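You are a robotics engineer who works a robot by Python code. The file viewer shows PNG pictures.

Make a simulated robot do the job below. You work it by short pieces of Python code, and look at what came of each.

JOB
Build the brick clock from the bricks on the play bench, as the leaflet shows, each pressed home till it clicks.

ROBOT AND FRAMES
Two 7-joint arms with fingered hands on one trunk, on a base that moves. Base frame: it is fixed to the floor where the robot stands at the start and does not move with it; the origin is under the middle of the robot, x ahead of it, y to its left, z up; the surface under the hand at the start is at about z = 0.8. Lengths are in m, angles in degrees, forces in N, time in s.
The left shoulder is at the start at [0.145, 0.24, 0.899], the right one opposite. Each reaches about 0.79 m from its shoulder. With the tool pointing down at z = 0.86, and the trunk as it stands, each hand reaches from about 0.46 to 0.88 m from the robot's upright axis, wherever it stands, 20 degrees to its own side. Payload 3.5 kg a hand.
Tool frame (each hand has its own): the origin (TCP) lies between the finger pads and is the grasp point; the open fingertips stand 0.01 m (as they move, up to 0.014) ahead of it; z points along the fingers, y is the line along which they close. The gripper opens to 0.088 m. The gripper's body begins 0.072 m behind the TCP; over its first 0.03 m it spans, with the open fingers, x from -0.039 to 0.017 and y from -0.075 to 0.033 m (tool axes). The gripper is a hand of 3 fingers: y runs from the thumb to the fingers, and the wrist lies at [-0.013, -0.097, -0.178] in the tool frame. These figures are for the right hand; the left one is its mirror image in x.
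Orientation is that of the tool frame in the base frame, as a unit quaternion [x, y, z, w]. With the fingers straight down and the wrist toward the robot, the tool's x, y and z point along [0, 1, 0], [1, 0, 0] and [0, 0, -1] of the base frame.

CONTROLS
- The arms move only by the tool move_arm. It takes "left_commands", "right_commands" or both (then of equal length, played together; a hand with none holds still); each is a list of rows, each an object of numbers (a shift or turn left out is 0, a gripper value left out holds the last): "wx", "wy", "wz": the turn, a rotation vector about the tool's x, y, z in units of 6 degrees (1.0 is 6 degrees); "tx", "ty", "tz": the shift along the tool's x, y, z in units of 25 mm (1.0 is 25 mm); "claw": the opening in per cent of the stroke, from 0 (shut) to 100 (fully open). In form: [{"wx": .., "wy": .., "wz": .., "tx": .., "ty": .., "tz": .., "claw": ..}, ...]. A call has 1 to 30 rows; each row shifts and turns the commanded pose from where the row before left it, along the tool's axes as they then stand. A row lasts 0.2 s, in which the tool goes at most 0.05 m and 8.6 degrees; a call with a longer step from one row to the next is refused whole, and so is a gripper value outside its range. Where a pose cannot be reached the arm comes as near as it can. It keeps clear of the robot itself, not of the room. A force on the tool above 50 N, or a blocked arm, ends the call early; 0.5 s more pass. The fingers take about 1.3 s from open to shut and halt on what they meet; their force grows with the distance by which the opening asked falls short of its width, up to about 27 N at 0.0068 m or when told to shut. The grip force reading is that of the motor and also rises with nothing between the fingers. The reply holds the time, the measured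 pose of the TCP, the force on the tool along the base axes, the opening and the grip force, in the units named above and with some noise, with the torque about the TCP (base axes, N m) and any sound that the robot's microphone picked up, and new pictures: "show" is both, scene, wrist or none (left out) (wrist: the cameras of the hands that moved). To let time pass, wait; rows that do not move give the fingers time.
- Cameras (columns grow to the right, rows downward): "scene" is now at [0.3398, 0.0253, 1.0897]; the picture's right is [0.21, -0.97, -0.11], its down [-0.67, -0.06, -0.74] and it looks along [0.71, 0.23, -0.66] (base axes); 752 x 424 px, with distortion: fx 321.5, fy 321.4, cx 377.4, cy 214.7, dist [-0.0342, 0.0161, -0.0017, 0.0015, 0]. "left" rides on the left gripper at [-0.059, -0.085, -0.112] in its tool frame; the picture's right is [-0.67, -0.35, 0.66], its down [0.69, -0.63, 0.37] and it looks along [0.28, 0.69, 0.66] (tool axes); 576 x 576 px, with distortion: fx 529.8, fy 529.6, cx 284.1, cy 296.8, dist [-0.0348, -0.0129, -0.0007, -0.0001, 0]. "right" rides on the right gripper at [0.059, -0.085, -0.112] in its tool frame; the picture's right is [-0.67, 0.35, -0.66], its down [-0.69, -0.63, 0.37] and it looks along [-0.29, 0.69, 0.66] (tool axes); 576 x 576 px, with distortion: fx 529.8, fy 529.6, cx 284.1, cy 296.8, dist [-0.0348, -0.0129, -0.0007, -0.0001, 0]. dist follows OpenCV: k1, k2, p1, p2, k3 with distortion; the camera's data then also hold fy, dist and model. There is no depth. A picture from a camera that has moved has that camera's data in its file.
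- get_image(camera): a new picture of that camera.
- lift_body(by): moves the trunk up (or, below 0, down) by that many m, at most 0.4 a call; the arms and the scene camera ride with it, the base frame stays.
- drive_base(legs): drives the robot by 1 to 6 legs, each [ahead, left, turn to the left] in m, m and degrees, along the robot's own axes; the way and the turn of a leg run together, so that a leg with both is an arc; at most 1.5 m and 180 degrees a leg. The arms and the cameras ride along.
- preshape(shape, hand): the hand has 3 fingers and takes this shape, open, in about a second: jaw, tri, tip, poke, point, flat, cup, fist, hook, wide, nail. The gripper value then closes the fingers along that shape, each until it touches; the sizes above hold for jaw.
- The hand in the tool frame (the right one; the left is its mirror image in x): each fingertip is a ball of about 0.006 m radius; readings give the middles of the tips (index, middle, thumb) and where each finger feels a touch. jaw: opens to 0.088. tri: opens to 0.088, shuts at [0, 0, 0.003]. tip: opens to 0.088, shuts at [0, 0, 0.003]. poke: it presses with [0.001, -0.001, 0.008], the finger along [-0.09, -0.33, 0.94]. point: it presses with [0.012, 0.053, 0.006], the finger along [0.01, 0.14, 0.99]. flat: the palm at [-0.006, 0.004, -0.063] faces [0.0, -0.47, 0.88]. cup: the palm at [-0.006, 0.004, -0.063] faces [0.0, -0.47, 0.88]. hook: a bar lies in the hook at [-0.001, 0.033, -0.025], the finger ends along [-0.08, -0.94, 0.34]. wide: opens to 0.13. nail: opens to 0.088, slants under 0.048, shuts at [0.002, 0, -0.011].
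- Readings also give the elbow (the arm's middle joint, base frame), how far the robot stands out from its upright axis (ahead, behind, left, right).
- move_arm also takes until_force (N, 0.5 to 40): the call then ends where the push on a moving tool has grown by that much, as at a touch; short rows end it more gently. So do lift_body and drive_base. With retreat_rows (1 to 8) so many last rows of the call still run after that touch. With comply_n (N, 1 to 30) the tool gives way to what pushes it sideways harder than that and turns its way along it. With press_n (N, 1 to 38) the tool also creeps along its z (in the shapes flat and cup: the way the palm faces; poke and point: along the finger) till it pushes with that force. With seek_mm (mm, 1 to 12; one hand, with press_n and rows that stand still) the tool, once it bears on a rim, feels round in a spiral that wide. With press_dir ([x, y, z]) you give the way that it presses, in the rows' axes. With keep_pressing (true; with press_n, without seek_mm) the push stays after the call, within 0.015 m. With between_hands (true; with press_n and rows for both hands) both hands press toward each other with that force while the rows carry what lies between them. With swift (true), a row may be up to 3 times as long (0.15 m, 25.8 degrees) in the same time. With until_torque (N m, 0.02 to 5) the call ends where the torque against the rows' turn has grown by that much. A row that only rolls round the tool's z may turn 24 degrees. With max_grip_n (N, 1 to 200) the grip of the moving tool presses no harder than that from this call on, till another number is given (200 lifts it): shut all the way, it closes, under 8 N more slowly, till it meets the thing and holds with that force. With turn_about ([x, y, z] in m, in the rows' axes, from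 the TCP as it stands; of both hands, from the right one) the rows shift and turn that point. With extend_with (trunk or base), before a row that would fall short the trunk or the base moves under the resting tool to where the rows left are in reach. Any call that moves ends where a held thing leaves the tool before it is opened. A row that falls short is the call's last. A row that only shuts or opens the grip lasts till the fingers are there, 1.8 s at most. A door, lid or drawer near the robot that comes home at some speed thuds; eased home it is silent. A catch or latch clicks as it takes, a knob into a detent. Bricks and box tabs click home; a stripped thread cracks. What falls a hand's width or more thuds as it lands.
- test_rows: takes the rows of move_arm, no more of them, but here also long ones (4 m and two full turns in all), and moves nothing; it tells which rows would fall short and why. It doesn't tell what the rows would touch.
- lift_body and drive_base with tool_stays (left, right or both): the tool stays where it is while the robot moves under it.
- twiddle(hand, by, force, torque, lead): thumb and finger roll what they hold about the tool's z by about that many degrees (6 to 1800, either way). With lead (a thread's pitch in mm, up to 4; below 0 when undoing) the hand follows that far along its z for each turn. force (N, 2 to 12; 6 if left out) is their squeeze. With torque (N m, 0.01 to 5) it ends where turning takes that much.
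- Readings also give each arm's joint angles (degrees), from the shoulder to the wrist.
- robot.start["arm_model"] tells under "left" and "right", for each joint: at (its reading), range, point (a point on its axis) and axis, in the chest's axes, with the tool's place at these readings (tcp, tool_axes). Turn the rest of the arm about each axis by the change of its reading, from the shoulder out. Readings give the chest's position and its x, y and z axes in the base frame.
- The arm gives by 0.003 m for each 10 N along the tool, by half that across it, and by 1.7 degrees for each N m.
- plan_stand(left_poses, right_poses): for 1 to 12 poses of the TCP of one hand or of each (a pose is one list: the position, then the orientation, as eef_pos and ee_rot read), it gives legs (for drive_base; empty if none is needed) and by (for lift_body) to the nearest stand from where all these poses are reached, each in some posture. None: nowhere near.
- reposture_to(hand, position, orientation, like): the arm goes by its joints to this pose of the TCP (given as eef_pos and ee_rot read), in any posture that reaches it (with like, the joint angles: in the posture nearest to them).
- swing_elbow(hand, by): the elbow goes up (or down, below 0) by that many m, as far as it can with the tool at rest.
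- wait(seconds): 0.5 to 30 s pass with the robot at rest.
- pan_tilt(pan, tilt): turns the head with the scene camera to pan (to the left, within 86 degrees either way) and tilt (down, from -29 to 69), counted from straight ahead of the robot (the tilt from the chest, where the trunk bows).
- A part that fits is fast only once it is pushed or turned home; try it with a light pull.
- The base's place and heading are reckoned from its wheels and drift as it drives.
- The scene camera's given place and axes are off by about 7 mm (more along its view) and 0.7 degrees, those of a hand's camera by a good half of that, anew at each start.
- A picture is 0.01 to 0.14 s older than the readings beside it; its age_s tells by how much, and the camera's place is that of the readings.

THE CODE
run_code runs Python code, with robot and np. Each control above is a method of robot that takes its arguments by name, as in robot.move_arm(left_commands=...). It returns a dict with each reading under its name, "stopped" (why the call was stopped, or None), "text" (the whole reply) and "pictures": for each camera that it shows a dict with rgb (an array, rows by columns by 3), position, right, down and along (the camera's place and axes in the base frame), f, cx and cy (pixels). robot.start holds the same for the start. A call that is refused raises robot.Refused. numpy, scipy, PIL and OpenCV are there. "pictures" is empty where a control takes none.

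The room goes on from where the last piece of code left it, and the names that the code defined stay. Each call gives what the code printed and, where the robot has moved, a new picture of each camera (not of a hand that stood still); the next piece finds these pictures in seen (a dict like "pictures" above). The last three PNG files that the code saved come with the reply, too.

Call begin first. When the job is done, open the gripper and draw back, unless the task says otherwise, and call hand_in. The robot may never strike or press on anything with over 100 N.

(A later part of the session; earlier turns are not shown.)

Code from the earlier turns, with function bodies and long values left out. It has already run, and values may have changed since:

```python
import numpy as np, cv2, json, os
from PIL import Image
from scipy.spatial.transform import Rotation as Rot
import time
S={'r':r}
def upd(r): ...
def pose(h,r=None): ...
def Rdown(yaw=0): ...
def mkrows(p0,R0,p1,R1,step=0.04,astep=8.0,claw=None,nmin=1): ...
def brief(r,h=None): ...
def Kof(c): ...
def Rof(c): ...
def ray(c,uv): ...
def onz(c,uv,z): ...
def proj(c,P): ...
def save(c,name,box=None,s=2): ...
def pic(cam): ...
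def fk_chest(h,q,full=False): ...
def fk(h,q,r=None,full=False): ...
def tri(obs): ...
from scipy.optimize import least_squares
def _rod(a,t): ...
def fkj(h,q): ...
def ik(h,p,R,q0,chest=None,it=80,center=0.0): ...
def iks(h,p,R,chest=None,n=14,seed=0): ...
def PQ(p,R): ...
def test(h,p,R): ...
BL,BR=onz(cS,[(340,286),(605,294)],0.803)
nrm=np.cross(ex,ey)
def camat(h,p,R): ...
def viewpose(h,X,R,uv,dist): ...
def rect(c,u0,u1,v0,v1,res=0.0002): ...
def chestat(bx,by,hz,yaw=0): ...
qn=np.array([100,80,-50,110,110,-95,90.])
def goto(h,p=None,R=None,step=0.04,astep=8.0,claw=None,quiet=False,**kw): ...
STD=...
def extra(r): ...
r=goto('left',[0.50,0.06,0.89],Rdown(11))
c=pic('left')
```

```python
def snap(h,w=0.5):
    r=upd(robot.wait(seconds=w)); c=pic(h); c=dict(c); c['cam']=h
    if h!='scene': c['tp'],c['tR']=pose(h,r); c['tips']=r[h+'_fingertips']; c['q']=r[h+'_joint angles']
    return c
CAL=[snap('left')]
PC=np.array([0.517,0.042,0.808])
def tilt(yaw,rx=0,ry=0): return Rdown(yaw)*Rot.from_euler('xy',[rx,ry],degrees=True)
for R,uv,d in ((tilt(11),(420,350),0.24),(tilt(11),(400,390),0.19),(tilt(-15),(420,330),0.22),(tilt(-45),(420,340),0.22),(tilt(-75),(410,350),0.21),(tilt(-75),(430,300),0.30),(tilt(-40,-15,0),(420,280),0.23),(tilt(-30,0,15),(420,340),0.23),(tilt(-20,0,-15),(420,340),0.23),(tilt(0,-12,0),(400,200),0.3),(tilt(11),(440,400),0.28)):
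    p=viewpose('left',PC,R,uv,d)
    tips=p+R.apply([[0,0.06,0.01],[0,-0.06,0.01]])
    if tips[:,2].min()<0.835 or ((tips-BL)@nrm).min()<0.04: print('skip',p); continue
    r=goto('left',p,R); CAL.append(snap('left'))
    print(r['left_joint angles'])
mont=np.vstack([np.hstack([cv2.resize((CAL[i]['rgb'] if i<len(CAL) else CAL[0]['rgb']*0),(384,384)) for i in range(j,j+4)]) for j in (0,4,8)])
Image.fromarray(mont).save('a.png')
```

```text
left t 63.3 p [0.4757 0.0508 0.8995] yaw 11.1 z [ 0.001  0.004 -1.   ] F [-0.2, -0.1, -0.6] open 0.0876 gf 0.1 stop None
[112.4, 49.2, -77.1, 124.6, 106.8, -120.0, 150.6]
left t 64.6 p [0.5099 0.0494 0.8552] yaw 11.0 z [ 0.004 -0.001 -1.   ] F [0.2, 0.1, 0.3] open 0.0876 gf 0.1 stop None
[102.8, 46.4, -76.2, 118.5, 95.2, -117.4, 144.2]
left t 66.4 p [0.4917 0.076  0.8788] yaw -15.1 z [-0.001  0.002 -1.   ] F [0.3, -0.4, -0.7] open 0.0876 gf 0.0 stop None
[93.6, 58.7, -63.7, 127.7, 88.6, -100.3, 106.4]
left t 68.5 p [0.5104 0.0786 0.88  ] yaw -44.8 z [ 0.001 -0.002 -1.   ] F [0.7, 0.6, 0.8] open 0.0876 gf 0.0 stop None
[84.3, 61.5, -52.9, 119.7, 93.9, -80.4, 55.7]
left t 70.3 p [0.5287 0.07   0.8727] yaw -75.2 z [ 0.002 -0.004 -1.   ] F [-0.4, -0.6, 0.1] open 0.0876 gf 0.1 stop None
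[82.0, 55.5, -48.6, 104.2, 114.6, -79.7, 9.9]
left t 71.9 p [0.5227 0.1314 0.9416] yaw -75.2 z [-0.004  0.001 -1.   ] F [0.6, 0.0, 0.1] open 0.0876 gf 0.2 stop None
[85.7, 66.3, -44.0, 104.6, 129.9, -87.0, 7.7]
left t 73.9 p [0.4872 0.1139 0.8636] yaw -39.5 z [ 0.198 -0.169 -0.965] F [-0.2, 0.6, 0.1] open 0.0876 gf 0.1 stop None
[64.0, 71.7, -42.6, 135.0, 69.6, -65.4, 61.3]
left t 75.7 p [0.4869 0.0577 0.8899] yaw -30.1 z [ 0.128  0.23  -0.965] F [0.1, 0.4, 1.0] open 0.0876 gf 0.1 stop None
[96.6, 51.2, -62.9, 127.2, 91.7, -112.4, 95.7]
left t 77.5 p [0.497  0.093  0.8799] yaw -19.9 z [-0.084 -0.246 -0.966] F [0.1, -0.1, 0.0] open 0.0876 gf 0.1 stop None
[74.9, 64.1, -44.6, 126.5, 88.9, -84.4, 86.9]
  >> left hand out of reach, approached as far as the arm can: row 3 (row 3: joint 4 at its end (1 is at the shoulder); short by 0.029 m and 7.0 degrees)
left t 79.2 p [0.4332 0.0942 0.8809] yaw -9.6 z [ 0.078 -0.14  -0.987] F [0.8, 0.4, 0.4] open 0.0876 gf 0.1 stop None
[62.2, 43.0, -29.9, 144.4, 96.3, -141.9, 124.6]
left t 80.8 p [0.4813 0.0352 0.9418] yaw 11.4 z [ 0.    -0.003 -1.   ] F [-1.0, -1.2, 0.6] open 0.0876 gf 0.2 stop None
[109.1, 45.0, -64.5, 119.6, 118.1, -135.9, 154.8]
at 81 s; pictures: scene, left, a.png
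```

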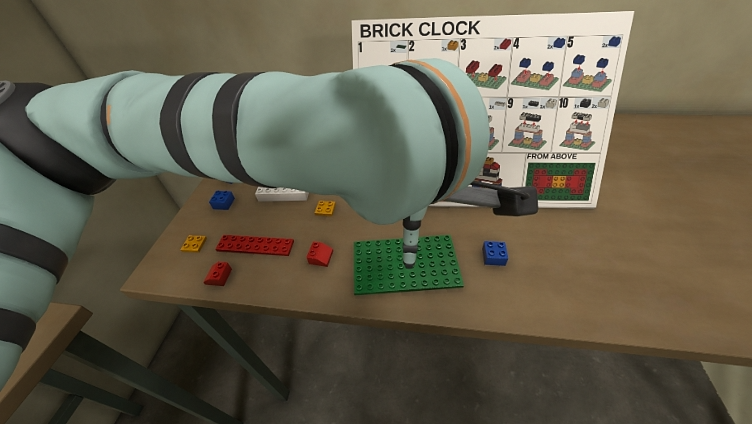

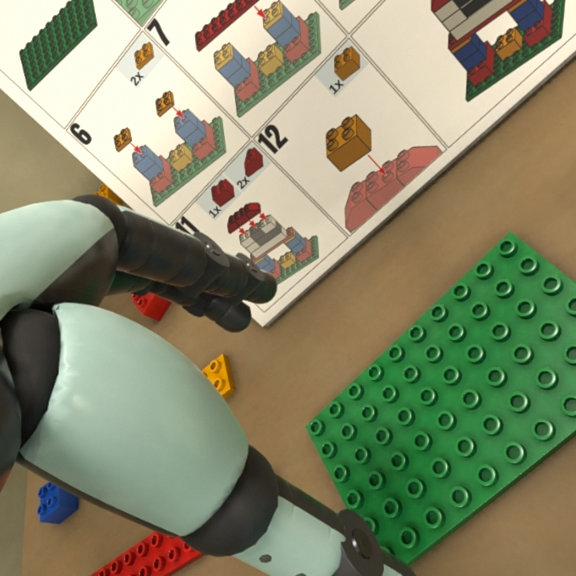

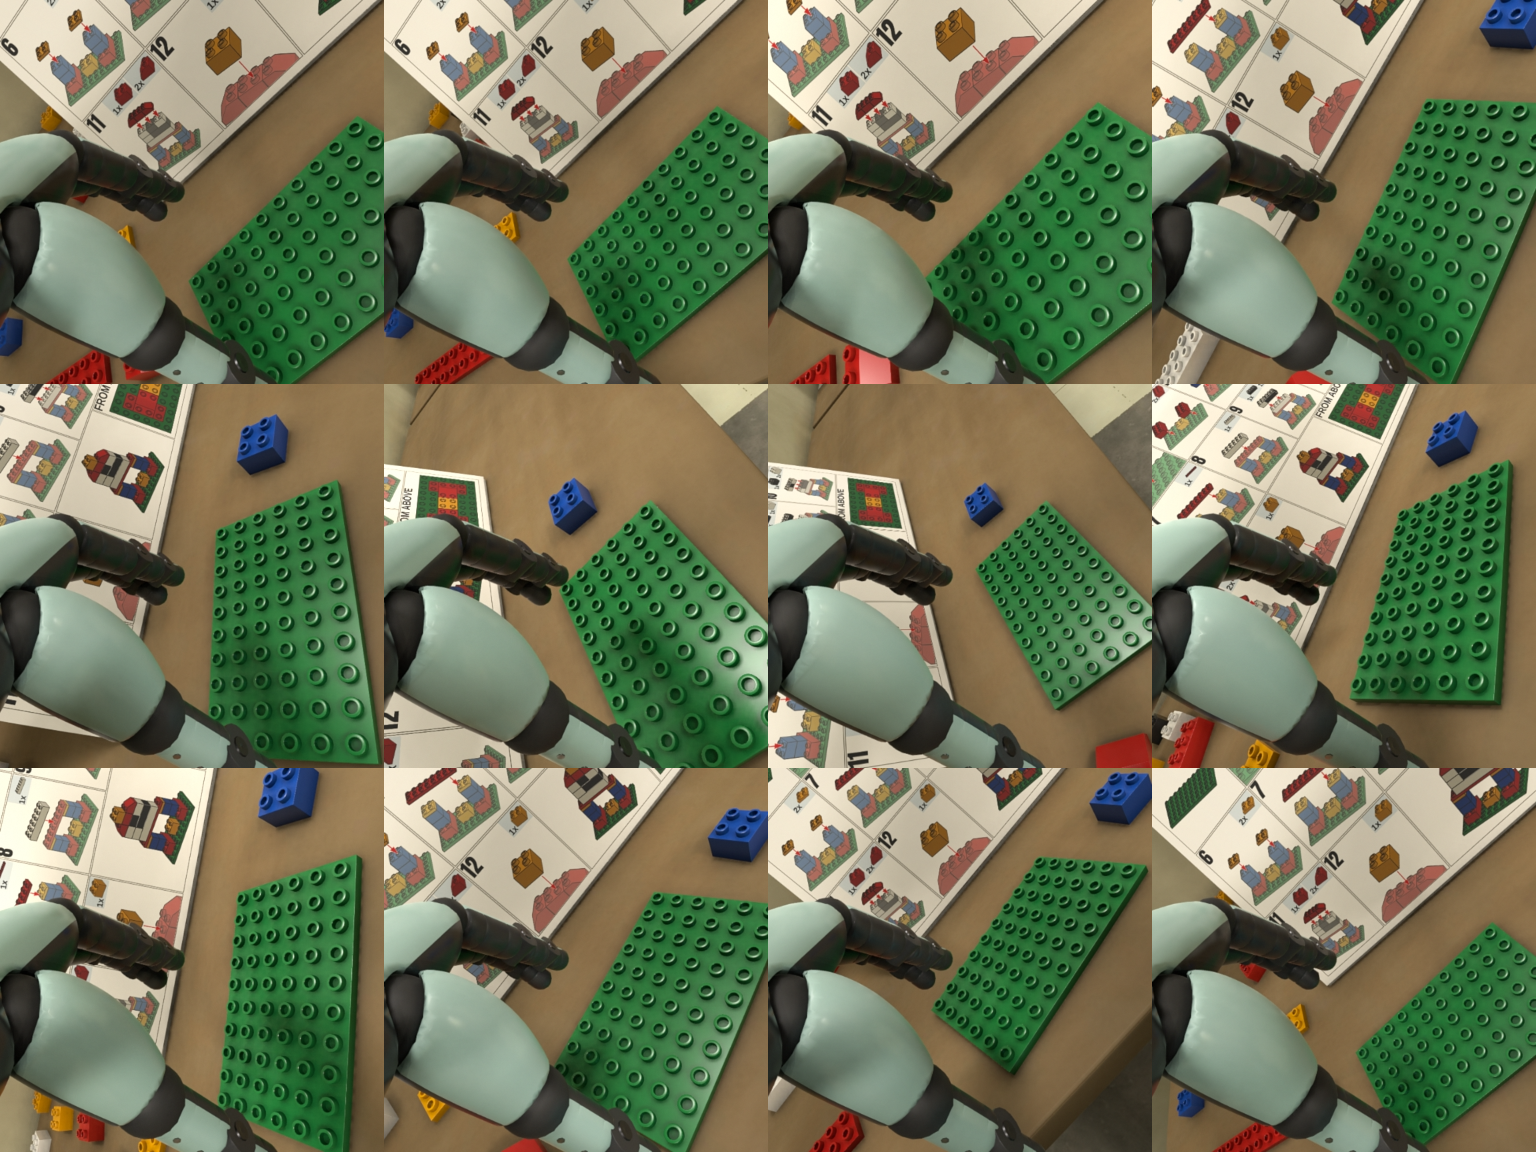

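```python
src='''
import numpy as np, cv2
from scipy.spatial.transform import Rotation as Rot
from scipy.ndimage import map_coordinates
from PIL import Image
G=dict(pitch=0.016,gap=0.0001,hs=0.0036,ro=0.0047,ri=0.0031,lip=0.0064)
HB,HP=0.0192,0.0064
def part(nx,ny,h=HB,slope=0):
    # slope=+1: falls toward +y ; -1 toward -y
    return dict(nx=nx,ny=ny,h=h,slope=slope)
def studs(m):
    p=G['pitch'];S=np.array([[(i-(m['nx']-1)/2)*p,(j-(m['ny']-1)/2)*p,m['h']] for i in range(m['nx']) for j in range(m['ny'])])
    if m['slope']: S=S[S[:,1]*m['slope']<0]
    return S
def half(m): return m['nx']*G['pitch']/2-G['gap'],m['ny']*G['pitch']/2-G['gap']
def medges(m,ds=0.0012,ns=20,st=True):
    a,b=half(m);h=m['h'];s=m['slope']
    if not s: prof=[(-b,0),(b,0),(b,h),(-b,h)]
    else: prof=[(-b*s,0),(b*s,0),(b*s,G['lip']),(0,h),(-b*s,h)]
    L=[]
    for i,(y,z) in enumerate(prof):
        y2,z2=prof[(i+1)%len(prof)]
        L+=[((-a,y,z),(a,y,z)),((a,y,z),(a,y2,z2)),((-a,y,z),(-a,y2,z2))]
    P=[];T=[];K=[]
    for p,q in L:
        p=np.array(p);q=np.array(q);l=np.linalg.norm(q-p);n=max(2,int((l-0.002)/ds))
        for t in np.linspace(0.0012,l-0.0012,n):
            P.append(p+(q-p)*t/l);T.append((q-p)/l);K.append(1 if (p[2]==0 and q[2]==0) else 0)
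    if st:
      for c in studs(m):
        for k,r in ((2,G['ro']),(3,G['ri'])):
            for t in np.arange(ns)*2*np.pi/ns:
                P.append(c+[r*np.cos(t),r*np.sin(t),G['hs']]);T.append([-np.sin(t),np.cos(t),0]);K.append(k)
    return np.array(P),np.array(T),np.array(K)
def planes(m):
    a,b=half(m);h=m['h'];N=[(1,0,0),(-1,0,0),(0,1,0),(0,-1,0),(0,0,1),(0,0,-1)];D=[a,a,b,b,h,0]
    if m['slope']:
        n=np.array([0,m['slope']*(h-G['lip']),b]);n/=np.linalg.norm(n);N.append(n);D.append(n[2]*h)
    return np.array(N,float),np.array(D)
def occl(m,t,R,P,o,eps=0.00015):
    Pl=(P-t)@R;ol=(o-t)@R;d=ol-Pl
    N,D=planes(m);num=(D-eps)[None]-Pl@N.T;den=d@N.T
    with np.errstate(divide='ignore',invalid='ignore'): tt=num/den
    t0=np.max(np.where(den<0,tt,-np.inf),1);t1=np.min(np.where(den>0,tt,np.inf),1)
    hit=(np.maximum(t0,0)<np.minimum(t1,1))
    for c in studs(m):
        q=Pl-c;A=(d[:,:2]**2).sum(1);B=(q[:,:2]*d[:,:2]).sum(1);C=(q[:,:2]**2).sum(1)-(G['ro']+0.0003)**2
        disc=B*B-A*C;ok=disc>0;sq=np.sqrt(np.maximum(disc,0));u0=(-B-sq)/A;u1=(-B+sq)/A
        z0=(0-q[:,2])/d[:,2];z1=(G['hs']-eps-q[:,2])/d[:,2]
        lo=np.maximum(np.maximum(u0,np.minimum(z0,z1)),0);hi=np.minimum(np.minimum(u1,np.maximum(z0,z1)),1)
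        hit|=ok&(lo<hi)
    return hit
def Rof(c):
    if '_R' not in c:
        M=np.array([c['right'],c['down'],c['along']],float);u,s,vt=np.linalg.svd(M);c['_R']=u@vt
    return c['_R']
def projX(c,X):
    x=X[...,0]/X[...,2];y=X[...,1]/X[...,2];k1,k2,p1,p2,k3=c['dist'];r2=x*x+y*y;f=1+k1*r2+k2*r2*r2
    u=c['f']*(x*f+2*p1*x*y+p2*(r2+2*x*x))+c['cx'];v=c['fy']*(y*f+p1*(r2+2*y*y)+2*p2*x*y)+c['cy']
    bad=(r2>2.5)|(X[...,2]<0.01)
    return np.stack([np.where(bad,-1e3,u),np.where(bad,-1e3,v)],-1)
def proj(c,P):
    P=np.array(P,float)
    if P.ndim==1:P=P[None]
    return projX(c,(P-np.array(c['position']))@Rof(c).T)
def grads(c,sig):
    key='_g%g'%sig
    if key not in c:
        im=(c['rgb'].astype(np.float32)/255)**0.6*255
        im=cv2.GaussianBlur(im,(0,0),sig)
        gx=cv2.Sobel(im,cv2.CV_32F,1,0,ksize=3)/8;gy=cv2.Sobel(im,cv2.CV_32F,0,1,ksize=3)/8
        c[key]=np.dstack([(gx*gx).sum(2),(gx*gy).sum(2),(gy*gy).sum(2)])*(sig**2+1)/2
    return c[key]
def gnorm(c,uv,n,sig):
    g=grads(c,sig);sh=uv.shape[:-1];U=uv.reshape(-1,2)
    v=np.stack([map_coordinates(g[...,k],[U[:,1],U[:,0]],order=1,cval=0) for k in range(3)],-1).reshape(*sh,3)
    nx,ny=n[...,0],n[...,1]
    a=v[...,0]*nx*nx+2*v[...,1]*nx*ny+v[...,2]*ny*ny
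    b=v[...,0]+v[...,2]-a
    return np.maximum(np.sqrt(np.maximum(a,0))-0.7*np.sqrt(np.maximum(b,0)),0)
def visible(c,objs,others=(),st=True):
    # objs: list of (model,t,Rmatrix) in world
    Ps=[];Ts=[];Ks=[];I=[]
    for i,(m,t,R) in enumerate(objs):
        P,T,K=medges(m,st=st);Ps.append(P@R.T+t);Ts.append(T@R.T);Ks.append(K);I.append(np.full(len(K),i))
    P=np.vstack(Ps);T=np.vstack(Ts);K=np.concatenate(Ks);I=np.concatenate(I)
    uv=proj(c,P);H,W=c['rgb'].shape[:2]
    ok=(uv[:,0]>4)&(uv[:,0]<W-5)&(uv[:,1]>4)&(uv[:,1]<H-5)
    if c.get('mask') is not None:
        ii=np.clip(np.round(uv).astype(int),0,[W-1,H-1]);ok&=~c['mask'][ii[:,1],ii[:,0]]
    P,T,K,I=P[ok],T[ok],K[ok],I[ok];ok=np.ones(len(P),bool);o=np.array(c['position'])
    for m,t,R in list(objs)+list(others):
        ok&=~occl(m,t,R,P,o)
    return P[ok],T[ok],K[ok],I[ok]
def normals(c,P,T):
    uv=proj(c,P);d=proj(c,P+T*1e-4)-uv;d/=np.linalg.norm(d,axis=-1,keepdims=True)+1e-12
    return uv,np.stack([-d[...,1],d[...,0]],-1)
def match(c,P,T,rng,sig=0.7):
    uv,n=normals(c,P,T);s=np.arange(-rng,rng+.01,0.25)
    g=gnorm(c,uv[:,None]+s[None,:,None]*n[:,None],n[:,None],sig)
    pk=np.zeros_like(g,bool);pk[:,1:-1]=(g[:,1:-1]>g[:,:-2])&(g[:,1:-1]>=g[:,2:])
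    sc=np.where(pk,g*np.exp(-0.5*(s/(0.6*rng))**2),0);k=sc.argmax(1);ii=np.arange(len(k));gm=g[ii,k]*pk[ii,k]
    w=np.clip((gm-1.0)/6,0,1)
    return uv+s[k][:,None]*n,n,w
KW=np.array([1.5,0.7,0.7,0.7])
def move(P,c0,x): return (P-c0)@Rot.from_rotvec(x[3:]).as_matrix().T+c0+x[:3]
def track(cams,objs,free=(0,1,2,3,4,5),others=(),rngs=(4,3,2,1.5,1.5),prior=None,c0=None,kw=None):
    """rigidly moves objs; returns objs, total motion x, stats"""
    kw=KW if kw is None else kw
    free=list(free);c0=objs[0][1].copy() if c0 is None else c0;x=np.zeros(6)
    def app(x):
        Rm=Rot.from_rotvec(x[3:]).as_matrix();return [(m,Rm@(t-c0)+c0+x[:3],Rm@R) for m,t,R in objs]
    V=None
    for it,rng in enumerate(rngs):
        if it in (0,2):
            Rm=Rot.from_rotvec(x[3:]).as_matrix();V=[]
            for c in cams:
                P,T,K,I=visible(c,app(x),others);V.append(((P-c0-x[:3])@Rm+c0,T@Rm,K))
        Rm=Rot.from_rotvec(x[3:]).as_matrix()
        M=[match(c,move(P,c0,x),T@Rm.T,rng,1.0 if rng>2.5 else 0.7) for c,(P,T,K) in zip(cams,V)]
        W=np.concatenate([m[2]*kw[v[2]] for m,v in zip(M,V)])
        def res(x): return np.concatenate([((proj(c,move(v[0],c0,x))-m[0])*m[1]).sum(1) for c,v,m in zip(cams,V,M)])
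        for k in range(4):
            e=res(x);J=np.stack([(res(x+np.eye(6)[j]*1e-6)-e)/1e-6 for j in free],1)
            w=W/(1+(e/(0.35*rng))**2)
            A=J.T@(J*w[:,None])+1e-3*np.eye(len(free));b=J.T@(w*e)
            if prior is not None:
                pw=8/np.array(prior)[free]**2;A=A+np.diag(pw);b=b+pw*x[free]
            x[free]-=np.linalg.solve(A,b)
    e=res(x);w=W/(1+(e/0.5)**2)
    return app(x),x,dict(n=len(e),fit=round(float(w.sum()/max(1,sum(kw[v[2]].sum() for v in V))),2),rms=round(float(np.sqrt((w*e*e).sum()/w.sum())),2),sd=np.sqrt(np.diag(np.linalg.inv(A)))*2)
def search(cams,objs,dxy=0.01,dyaw=8,step=0.001,ystep=2,others=(),sig=1.5,ex=np.array([1.,0,0]),ey=np.array([0,1.,0]),ez=np.array([0,0,1.]),sub=3):
    c0=objs[0][1].copy();g=np.arange(-dxy,dxy+1e-9,step);DX,DY=np.meshgrid(g,g);D=DX.reshape(-1,1)*ex+DY.reshape(-1,1)*ey
    best=(-1,None)
    for a in np.arange(-dyaw,dyaw+1e-9,ystep):
        Rm=Rot.from_rotvec(ez*np.radians(a)).as_matrix();ob=[(m,Rm@(t-c0)+c0,Rm@R) for m,t,R in objs];sc=np.zeros(len(D));n0=0
        for c in cams:
            P,T,K,I=visible(c,ob,others);k=max(sub,len(P)//400)|1;P,T,K=P[::k],T[::k],K[::k]
            uv,n=normals(c,P,T);w=np.array([2,1,1,1])[K]
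            gg=gnorm(c,proj(c,P[None]+D[:,None]),n[None],sig);sc+=(gg/(gg+6)*w).sum(1);n0+=w.sum()
        sc/=max(n0,1);k=sc.argmax()
        if sc[k]>best[0]:best=(sc[k],[(m,t+D[k],R) for m,t,R in ob])
    return best[1],best[0]
def Rz(a): return Rot.from_euler('z',a,degrees=True).as_matrix()
def ypr(R): return Rot.from_matrix(R).as_euler('ZYX',degrees=True)
def overlay(c,objs,others=(),box=None,s=3,pad=25,raw=False,gam=1.0,col=(0,255,255),more=()):
    P,T,K,I=visible(c,objs,others);uv=proj(c,P);H,W=c['rgb'].shape[:2]
    if box is None:
        box=(int(max(0,uv[:,0].min()-pad)),int(max(0,uv[:,1].min()-pad)),int(min(W,uv[:,0].max()+pad)),int(min(H,uv[:,1].max()+pad)))
    im=c['rgb'][box[1]:box[3],box[0]:box[2]]
    if s<0: s=-s/max(im.shape[:2])
    im=((im/255.)**gam*255).astype(np.uint8)
    im=cv2.resize(im,None,fx=s,fy=s,interpolation=cv2.INTER_CUBIC);im0=im.copy()
    L=[(uv,col)]+[(proj(c,visible(c,o,list(objs)+list(others))[0]),cc) for o,cc in more]
    for U,cc in L:
        for u in U: cv2.circle(im,tuple(np.round(((u-box[:2]+0.5)*s-0.5)*16).astype(int).tolist()),14,cc,-1,cv2.LINE_AA,4)
    return np.hstack([im0,im]) if raw else im
def show(name,*ims):
    h=max(i.shape[0] for i in ims);Image.fromarray(np.hstack([np.pad(i,((0,h-i.shape[0]),(0,4),(0,0))) for i in ims])).save(name)
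'''
open('vis.py','w').write(src); exec(src)
# open-hand mask of the left camera
st=np.array([c['rgb'] for c in CAL]).astype(float)
mk=np.zeros((576,576),np.uint8)
poly=np.array([(0,208),(70,196),(100,191),(125,202),(200,228),(250,250),(280,278),(278,300),(255,310),(250,332),(225,336),(185,320),(145,300),(110,300),(160,325),(215,378),(252,442),(282,475),(345,505),(365,510),(385,545),(425,576),(240,576),(180,545),(20,465),(0,495)])
cv2.fillPoly(mk,[poly],1); MOPEN=cv2.dilate(mk,np.ones((5,5)))>0
for c in CAL: c['mask']=MOPEN
PLATE=part(6,10,HP)
t0=time.time()
ob,sc=search([CAL[0]],[(PLATE,np.array([0.519,0.042,0.8]),Rz(11))],dxy=0.012,dyaw=4)
ob,x,stt=track([CAL[0]],ob,rngs=(5,4,3,2,1.5,1.5)); print(sc,ob[0][1],ypr(ob[0][2]),stt,time.time()-t0)
show('a.png',overlay(CAL[0],ob,s=3.5))
```

```text
0.5962096869190971 [0.51774677 0.03799877 0.80352201] [12.8847325   0.59533093 -0.1409854 ] {'n': 2117, 'fit': 0.57, 'rms': 0.39, 'sd': array([9.35351811e-05, 7.08066575e-05, 1.89107825e-04, 2.02939788e-03,
       2.64642083e-03, 1.20710848e-03])} 1.2280194759368896
at 81 s; pictures: a.png
```

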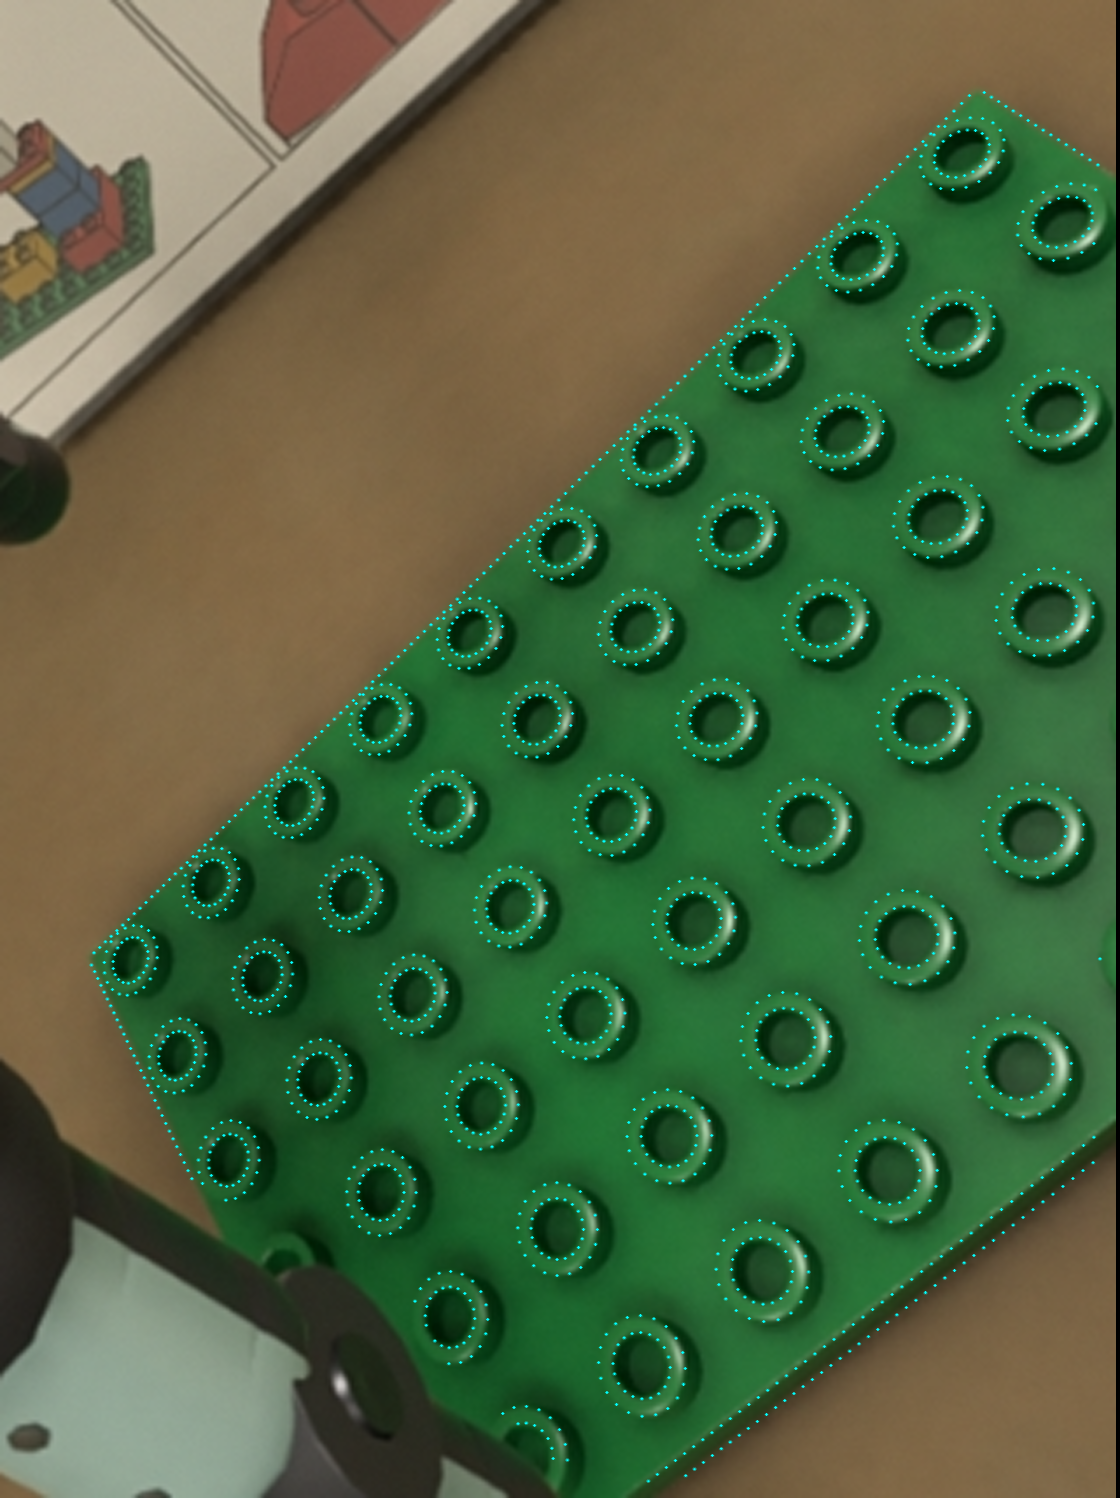

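```python
t0=time.time()
ob0=[(PLATE,np.array([0.5177,0.038,0.8025]),Rz(12.9))]
FITS=[]
for c in CAL:
    ob,sc=search([c],ob0,dxy=0.007,dyaw=0,ystep=1)
    ob,x,stt=track([c],ob,rngs=(5,4,3,2,1.5,1.5)); FITS.append(ob); print(round(sc,2),np.round(ob[0][1]*1000,1),np.round(ypr(ob[0][2]),2),stt['fit'],stt['rms'])
for key,vals in (('hs',(0.0028,0.0032,0.0036,0.004,0.0045)),('gap',(0.0,0.0001,0.0002,0.0004,0.0006)),('ro',(0.0045,0.0047,0.0048,0.005)),('ri',(0.0028,0.003,0.0031,0.0033))):
    old=G[key];sc=[]
    for v in vals:
        G[key]=v; sc.append(np.mean([track([CAL[i]],FITS[i],rngs=(2,1.5))[2]['fit'] for i in (0,2,4,5,7,9)]))
    G[key]=vals[int(np.argmax(sc))]; print(key,np.round(sc,3),G[key])
print(time.time()-t0)
show('a.png',overlay(CAL[7],track([CAL[7]],FITS[7])[0],s=3.5))
```

```text
0.64 [517.7  38.  803.5] [12.89  0.6  -0.13] 0.57 0.39
0.64 [517.1  37.4 803.1] [12.76  0.33 -0.21] 0.54 0.4
0.62 [517.   38.3 802.7] [13.01  0.6   0.09] 0.52 0.41
0.67 [518.5  38.8 802.4] [12.98  0.43  0.1 ] 0.51 0.43
0.66 [519.2  44.  801.9] [12.83  0.43  0.25] 0.54 0.4
0.61 [522.5  43.5 802. ] [12.73  0.43  0.2 ] 0.53 0.42
0.63 [521.4  43.4 802.1] [12.78  0.56  0.21] 0.56 0.36
0.62 [518.4  42.4 800.6] [12.78  0.22  0.22] 0.5 0.44
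0.68 [519.   40.9 801.7] [12.86  0.11  0.08] 0.49 0.45
0.63 [519.2  41.5 800.9] [12.85  0.67  0.08] 0.55 0.39
0.65 [518.   41.1 801.4] [12.94  0.07  0.16] 0.49 0.43
0.62 [517.2  37.3 801.5] [12.83  0.49 -0.25] 0.59 0.36
hs [0.423 0.485 0.535 0.575 0.567] 0.004
gap [0.56  0.575 0.582 0.572 0.537] 0.0002
ro [0.605 0.582 0.55  0.49 ] 0.0045
ri [0.625 0.648 0.605 0.502] 0.003
22.805893182754517
at 81 s; pictures: a.png
```

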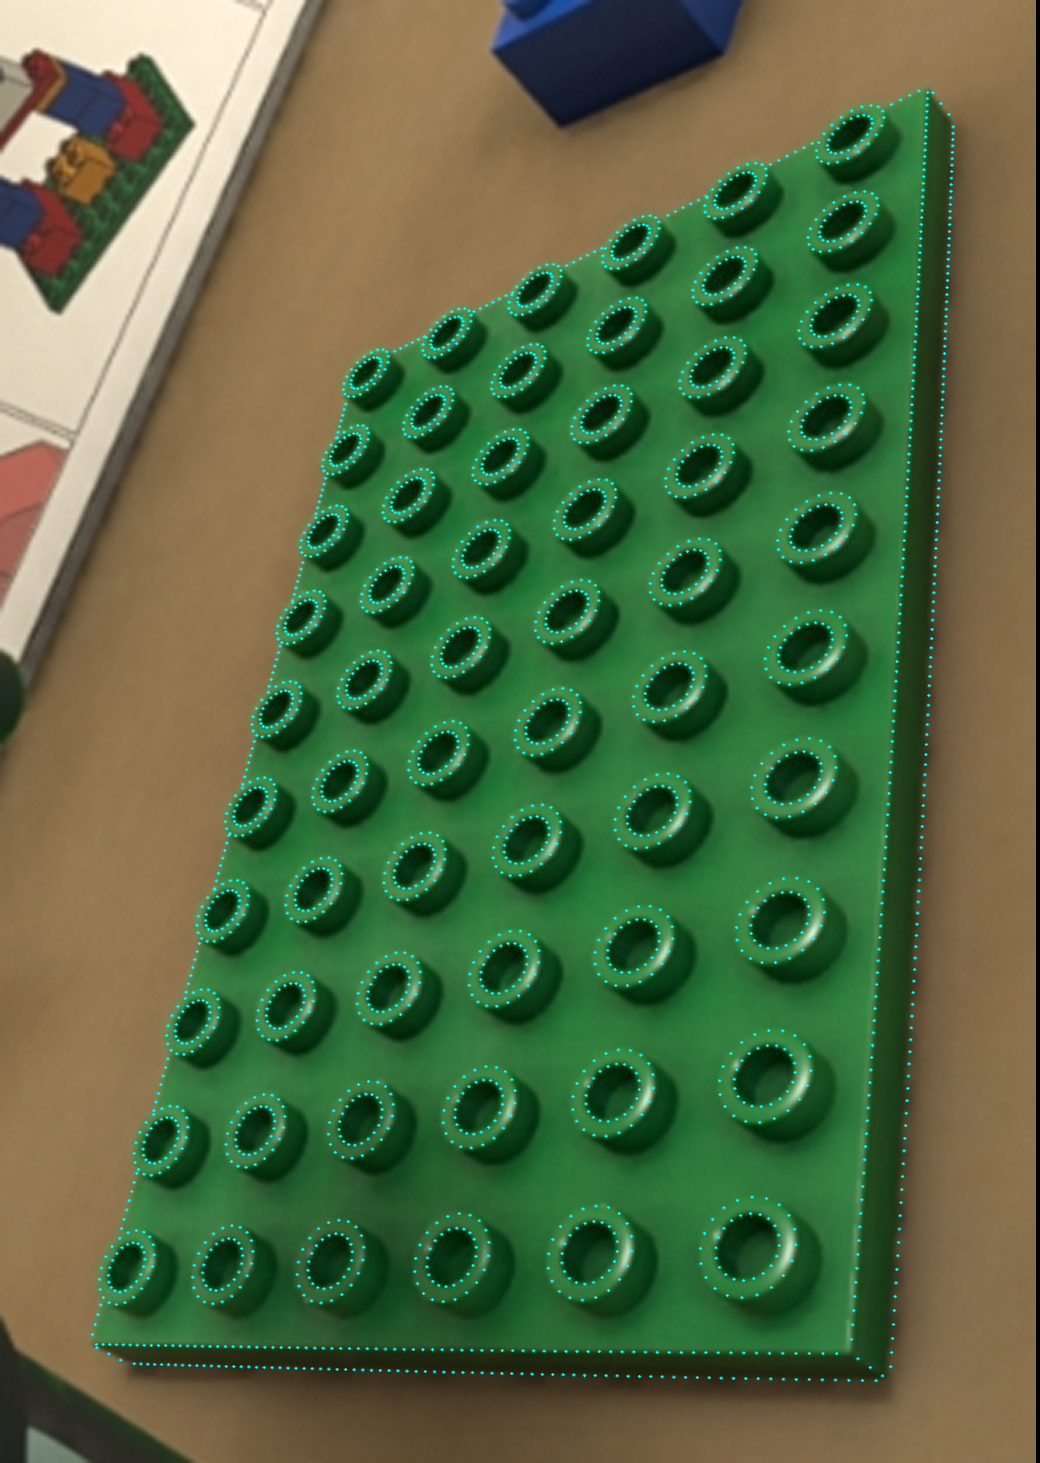

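```python
for key,vals in (('hs',(0.0038,0.004,0.0042,0.0044,0.0046)),('ro',(0.0043,0.0044,0.0045,0.0046)),('ri',(0.0029,0.00295,0.003,0.00305)),('gap',(0.0001,0.0002,0.0003))):
    sc=[]
    for v in vals:
        G[key]=v; sc.append(np.mean([track([CAL[i]],FITS[i],rngs=(2,1.5))[2]['fit'] for i in (0,2,4,5,7,9)]))
    G[key]=vals[int(np.argmax(sc))]; print(key,np.round(sc,3),G[key])
FITS=[track([c],f,rngs=(2,1.5,1.5))[0] for c,f in zip(CAL,FITS)]
# plate in camera frame
OBS=[(Rof(c)@(f[0][1]-c['position']),Rof(c)@f[0][2]) for c,f in zip(CAL,FITS)]
def he_res(z,scale=False):
    dt,dr,pt,pr=z[:3],Rot.from_rotvec(z[3:6]).as_matrix(),z[6:9],Rot.from_rotvec(z[9:12]).as_matrix()
    s=z[12] if scale else 1;out=[]
    for c,(t,R) in zip(CAL,OBS):
        Rc=Rof(c).T;P=c['position']+Rc@(dt+dr@t*s);Rw=Rc@dr@R
        out.append(np.r_[(P-pt)*1000,np.degrees(Rot.from_matrix(Rw@pr.T).as_rotvec())*3])
    return np.array(out)
z0=np.r_[np.zeros(6),0.519,0.04,0.802,0,0,0.22,1]
for scale in (True,False):
    so=least_squares(lambda z:np.r_[he_res(z,scale).ravel(),z[:3]*1000/4*0.5,np.degrees(z[3:6])/0.4*0.5,(z[12]-1)*1e-3],z0);z=so.x
    print('dt',np.round(z[:3]*1000,2),'dr',np.round(np.degrees(z[3:6]),2),'plate',np.round(z[6:9]*1000,1),np.round(np.degrees(z[9:12]),2),z[12])
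    print(np.round(he_res(z,scale),1))
```

```text
hs [0.632 0.648 0.65  0.64  0.618] 0.0042
ro [0.602 0.633 0.65  0.653] 0.0046
ri [0.667 0.665 0.653 0.63 ] 0.0029
gap [0.653 0.667 0.667] 0.0002
dt [ 1.9  -2.72  5.71] dr [-0.01 -0.26  0.16] plate [523.1  38.3 798.3] [ 0.12 -0.03 12.8 ] 0.9998115644428903
[[ 0.2  0.2  1.1 -0.   0.   0. ]
 [-0.5 -0.5  1.   0.1 -0.  -0.2]
 [-0.5  0.3  0.2  0.1  0.2 -0. ]
 [ 0.5 -1.6  0.1 -0.1 -0.1  0.1]
 [-0.4  1.4 -0.3 -0.1 -0.1 -0.1]
 [ 0.1  0.   0.  -0.  -0.  -0.1]
 [-0.7 -0.1  0.3 -0.   0.2  0. ]
 [ 0.  -0.5 -0.5  0.1 -0.2  0. ]
 [ 0.5  0.1 -0.3 -0.1  0.  -0.1]
 [ 0.9 -0.  -1.2 -0.2  0.2  0.1]
 [ 0.1  0.9  0.2  0.3 -0.2  0.3]
 [-0.3 -0.3 -0.6 -0.2  0.1 -0. ]]
dt [ 1.89 -2.72  5.67] dr [-0.01 -0.26  0.16] plate [523.1  38.3 798.3] [ 0.12 -0.03 12.8 ] 1.0
[[ 0.2  0.2  1.1 -0.   0.   0. ]
 [-0.5 -0.5  1.   0.1 -0.  -0.2]
 [-0.5  0.3  0.2  0.1  0.2 -0. ]
 [ 0.5 -1.6  0.1 -0.1 -0.1  0.1]
 [-0.4  1.4 -0.3 -0.1 -0.1 -0.1]
 [ 0.1  0.   0.  -0.  -0.  -0.1]
 [-0.7 -0.1  0.3 -0.   0.2  0. ]
 [ 0.  -0.5 -0.5  0.1 -0.2  0. ]
 [ 0.5  0.1 -0.3 -0.1  0.  -0.1]
 [ 0.9 -0.  -1.2 -0.2  0.2  0.1]
 [ 0.1  0.9  0.2  0.3 -0.2  0.3]
 [-0.3 -0.3 -0.6 -0.2  0.1 -0. ]]
at 81 s; pictures: none, as the robot has not moved
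```

```python
HE={'left':(z[:3].copy(),Rot.from_rotvec(z[3:6]).as_matrix()),'right':(np.zeros(3),np.eye(3)),'scene':(np.zeros(3),np.eye(3))}
ZT=0.7985
def fix(c,h):
    c={k:v for k,v in c.items() if not k.startswith('_')}
    if 'raw' not in c: c['raw']=(np.array(c['position']),Rof(dict(c)))
    p,R=c['raw'];dt,dr=HE[h];Rn=(R.T@dr).T
    c['position']=p+R.T@dt;c['right'],c['down'],c['along']=Rn;c['cam']=h
    return c
def snap(h,w=0.5,mask=None):
    r=upd(robot.wait(seconds=w)) if w else S['r']
    extra(r) if w else None
    c=fix(pic(h),h)
    if h!='scene':
        c['tp'],c['tR']=pose(h,r); c['tips']=np.array(r[h+'_fingertips']); c['q']=r[h+'_joint angles']; c['open']=r[h+'_opening']
    c['mask']=mask
    return c
def claw(h,v,n=1,**kw):
    r=upd(robot.move_arm(**{h+'_commands':[{'claw':v}]*n},**kw)); extra(r); return r
r=goto('left',[0.52,0.30,0.96],Rdown(0))
ims=[];OPN={}
for v in (85,73,55,45,36,20,0):
    r=claw('left',v); c=snap('left'); OPN[v]=c; print(v,c['open'],c['tips'].tolist(),S['r']['left_finger_force']); ims.append(cv2.resize(c['rgb'],(384,384)))
r=claw('left',100); c=snap('left'); ims.append(cv2.resize(c['rgb'],(384,384)))
Image.fromarray(np.vstack([np.hstack(ims[:4]),np.hstack(ims[4:])])).save('a.png')
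```

```text
left t 83.2 p [0.5215 0.2988 0.9602] yaw -0.1 z [ 0.001  0.004 -1.   ] F [-0.5, 0.7, 0.2] open 0.0876 gf 0.1 stop None
85 0.0744 [[-0.0052, 0.0433, 0.0031], [0.0091, 0.0442, 0.0031], [-0.0002, -0.0442, 0.0015]] 0.0
73 0.0644 [[-0.0053, 0.0382, 0.0027], [0.0084, 0.0385, 0.003], [-0.001, -0.0389, 0.0031]] 0.0
55 0.0485 [[-0.0055, 0.0304, 0.0032], [0.0086, 0.03, 0.0031], [-0.0001, -0.0307, 0.0028]] 0.0
45 0.0395 [[-0.0053, 0.0262, 0.0032], [0.0086, 0.027, 0.0027], [0.0008, -0.0253, 0.0029]] 0.0
36 0.0315 [[-0.0048, 0.0219, 0.0033], [0.0094, 0.0214, 0.0041], [-0.0005, -0.0231, 0.0021]] 0.0
20 0.0169 [[-0.0052, 0.0148, 0.0026], [0.0095, 0.0143, 0.0028], [0.0006, -0.0148, 0.0032]] 0.1
0 0.0 [[-0.0048, -0.0032, 0.0008], [0.0085, -0.0062, -0.0009], [0.0008, 0.0107, -0.0028]] 27.3
at 95 s; pictures: scene, left, a.png
```

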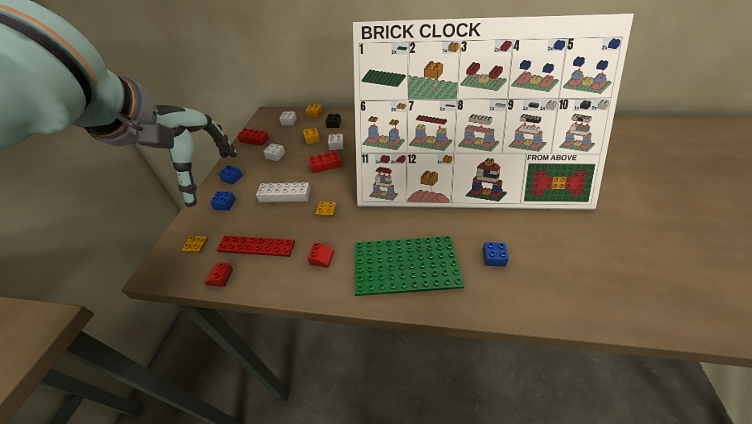

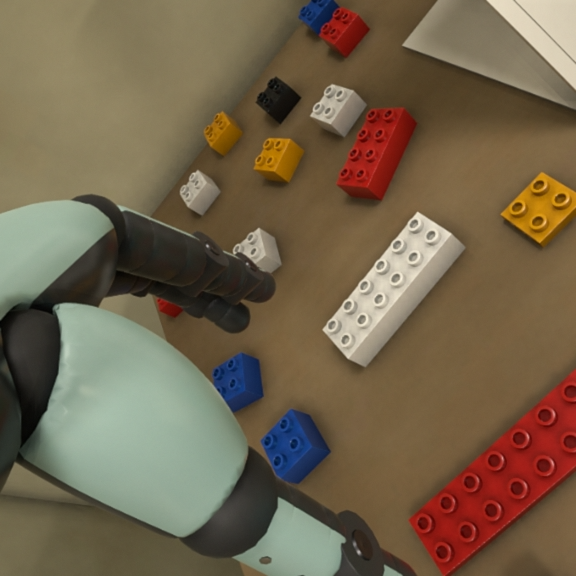

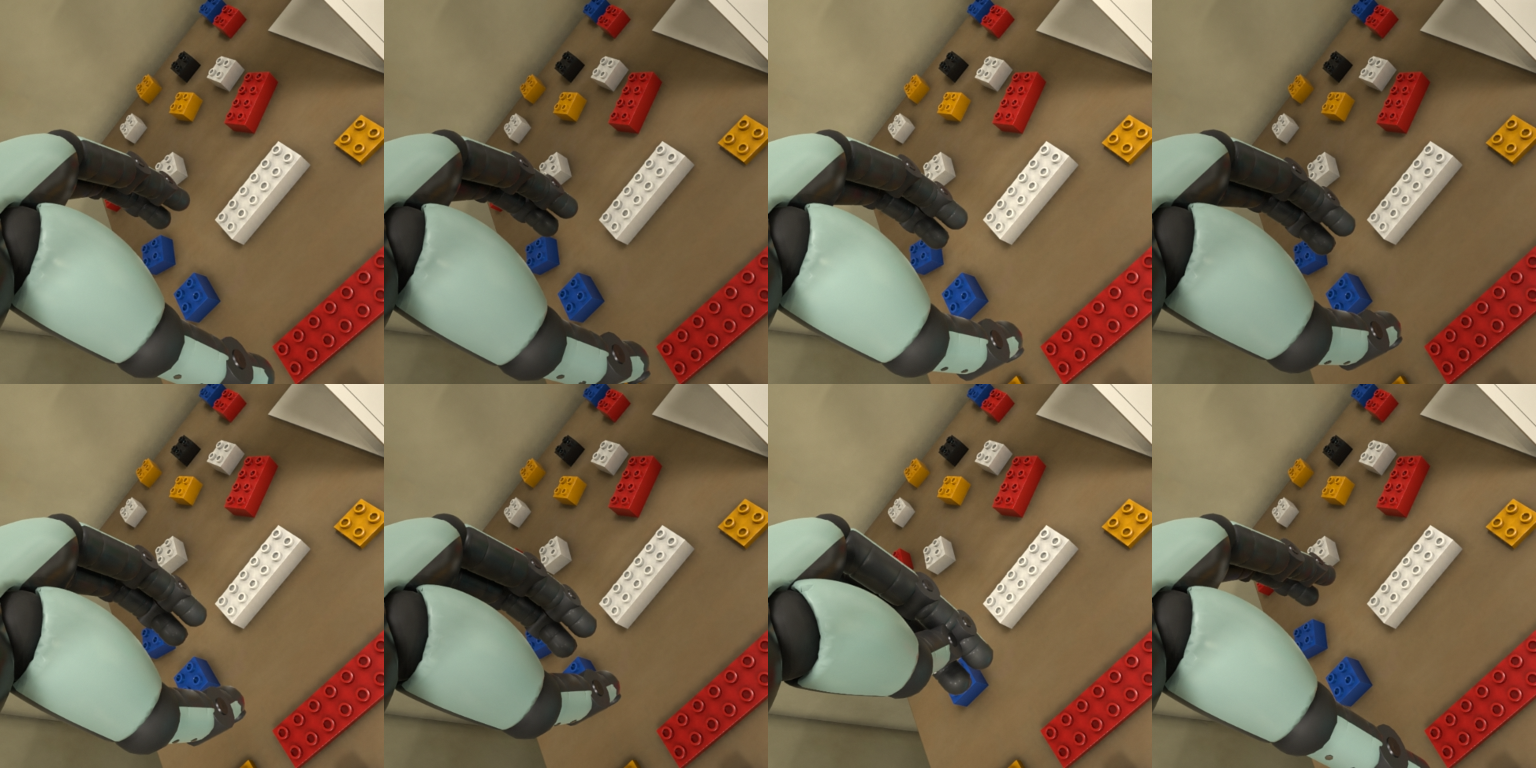

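```python
def polymask(poly,k=5):
    mk=np.zeros((576,576),np.uint8);cv2.fillPoly(mk,[np.array(poly,np.int32)],1);return cv2.dilate(mk,np.ones((k,k)))>0
M32=polymask(np.array([(0,135),(60,128),(80,137),(140,163),(180,188),(206,225),(203,240),(187,242),(183,258),(165,259),(140,237),(125,232),(160,290),(165,303),(215,303),(235,300),(246,315),(242,335),(200,352),(165,365),(125,362),(15,295),(0,320)])*1.5)
PL=[(PLATE,np.array([0.5231,0.0383,ZT]),Rz(12.8))]
cS=snap('scene')
ob,sc=search([cS],PL,dxy=0.015,dyaw=2,sig=1.0);ob,x,stt=track([cS],ob,rngs=(3,2,1.5,1.5));print(sc,ob[0][1],ypr(ob[0][2]),stt['fit'])
cL=snap('left',mask=MOPEN)
# shift of the scene camera so that the plate agrees
Rm=PL[0][2]@ob[0][2].T
def rigid(c,Rm,a,b):
    c={k:v for k,v in c.items() if k!='_R'};R=Rof(dict(c))@Rm.T
    c['position']=Rm@(c['position']-a)+b;c['right'],c['down'],c['along']=R;return c
cS2=rigid(cS,Rm,ob[0][1],PL[0][1])
INIT={'Ya':(part(2,2),(311,134)),'Yb':(part(2,2),(313,109)),'Wa':(part(2,2),(273,150)),'Wb':(part(2,2),(335,140)),'Wc':(part(2,2),(288,117)),'K2':(part(2,2),(333,119)),
 'Ra':(part(4,2),(325,159)),'Rb':(part(4,2),(253,134)),'Ba':(part(2,2),(223,198)),'Bb':(part(2,2),(231,172)),'Bc':(part(2,2),(496,250)),'W6':(part(2,6),(283,188)),
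 'Pa':(part(2,2,HP),(326,207)),'Pb':(part(2,2,HP),(194,243)),'P8':(part(2,8,HP),(256,244)),'Sa':(part(2,2,HB,-1),(320,251)),'Sb':(part(2,2,HB,1),(219,271))}
LOOSE={}
for k,(m,uv) in INIT.items():
    t=onz(cS2,[uv],ZT+m['h']+0.002)[0];t[2]=ZT
    o,sc=search([cS2],[(m,t,Rz(0))],dxy=0.009,step=0.0015,dyaw=45 if (m['nx']==m['ny']) else 90,ystep=5,sig=1.0)
    o,x,stt=track([cS2],o,free=(0,1,5),rngs=(3,2,1.5));LOOSE[k]=o[0];print(k,np.round(o[0][1],4),round(ypr(o[0][2])[0],1),round(sc,2),stt['fit'])
show('a.png',overlay(cS2,list(LOOSE.values())+PL,s=4))
show('b.png',overlay(cL,list(LOOSE.values()),s=2))
```

```text
0.5589320682239115 [0.51715216 0.04461793 0.79642757] [12.84416037  0.71658832  0.44934693] 0.58
Ya [0.8482 0.2967 0.7985] 26.8 0.51 0.51
Yb [0.9655 0.3275 0.7985] 0.7 0.47 0.36
Wa [0.7773 0.3608 0.7985] -11.9 0.56 0.47
Wb [0.8303 0.2322 0.7985] 15.8 0.59 0.53
Wc [0.9221 0.3834 0.7985] 5.7 0.54 0.52
K2 [0.9183 0.2616 0.7985] 5.1 0.56 0.51
Ra [0.7532 0.2349 0.7985] -64.9 0.48 0.45
Rb [0.8304 0.4371 0.7985] 81.9 0.48 0.49
Ba [0.6142 0.3986 0.7985] 3.8 0.52 0.56
Bb [0.6898 0.4227 0.7985] -18.4 0.49 0.46
Bc [ 0.5555 -0.0965  0.7985] 2.9 0.64 0.63
W6 [0.6522 0.2893 0.7985] 8.8 0.6 0.55
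Pa [0.6237 0.1969 0.7985] 3.8 0.56 0.58
Pb [0.5122 0.3997 0.7985] 5.1 0.55 0.56
P8 [0.5245 0.2908 0.7985] 3.8 0.54 0.52
Sa [0.5176 0.1733 0.7985] -0.7 0.62 0.58
Sb [0.4585 0.324  0.7985] 2.4 0.6 0.58
at 96 s; pictures: scene, a.png, b.png
```

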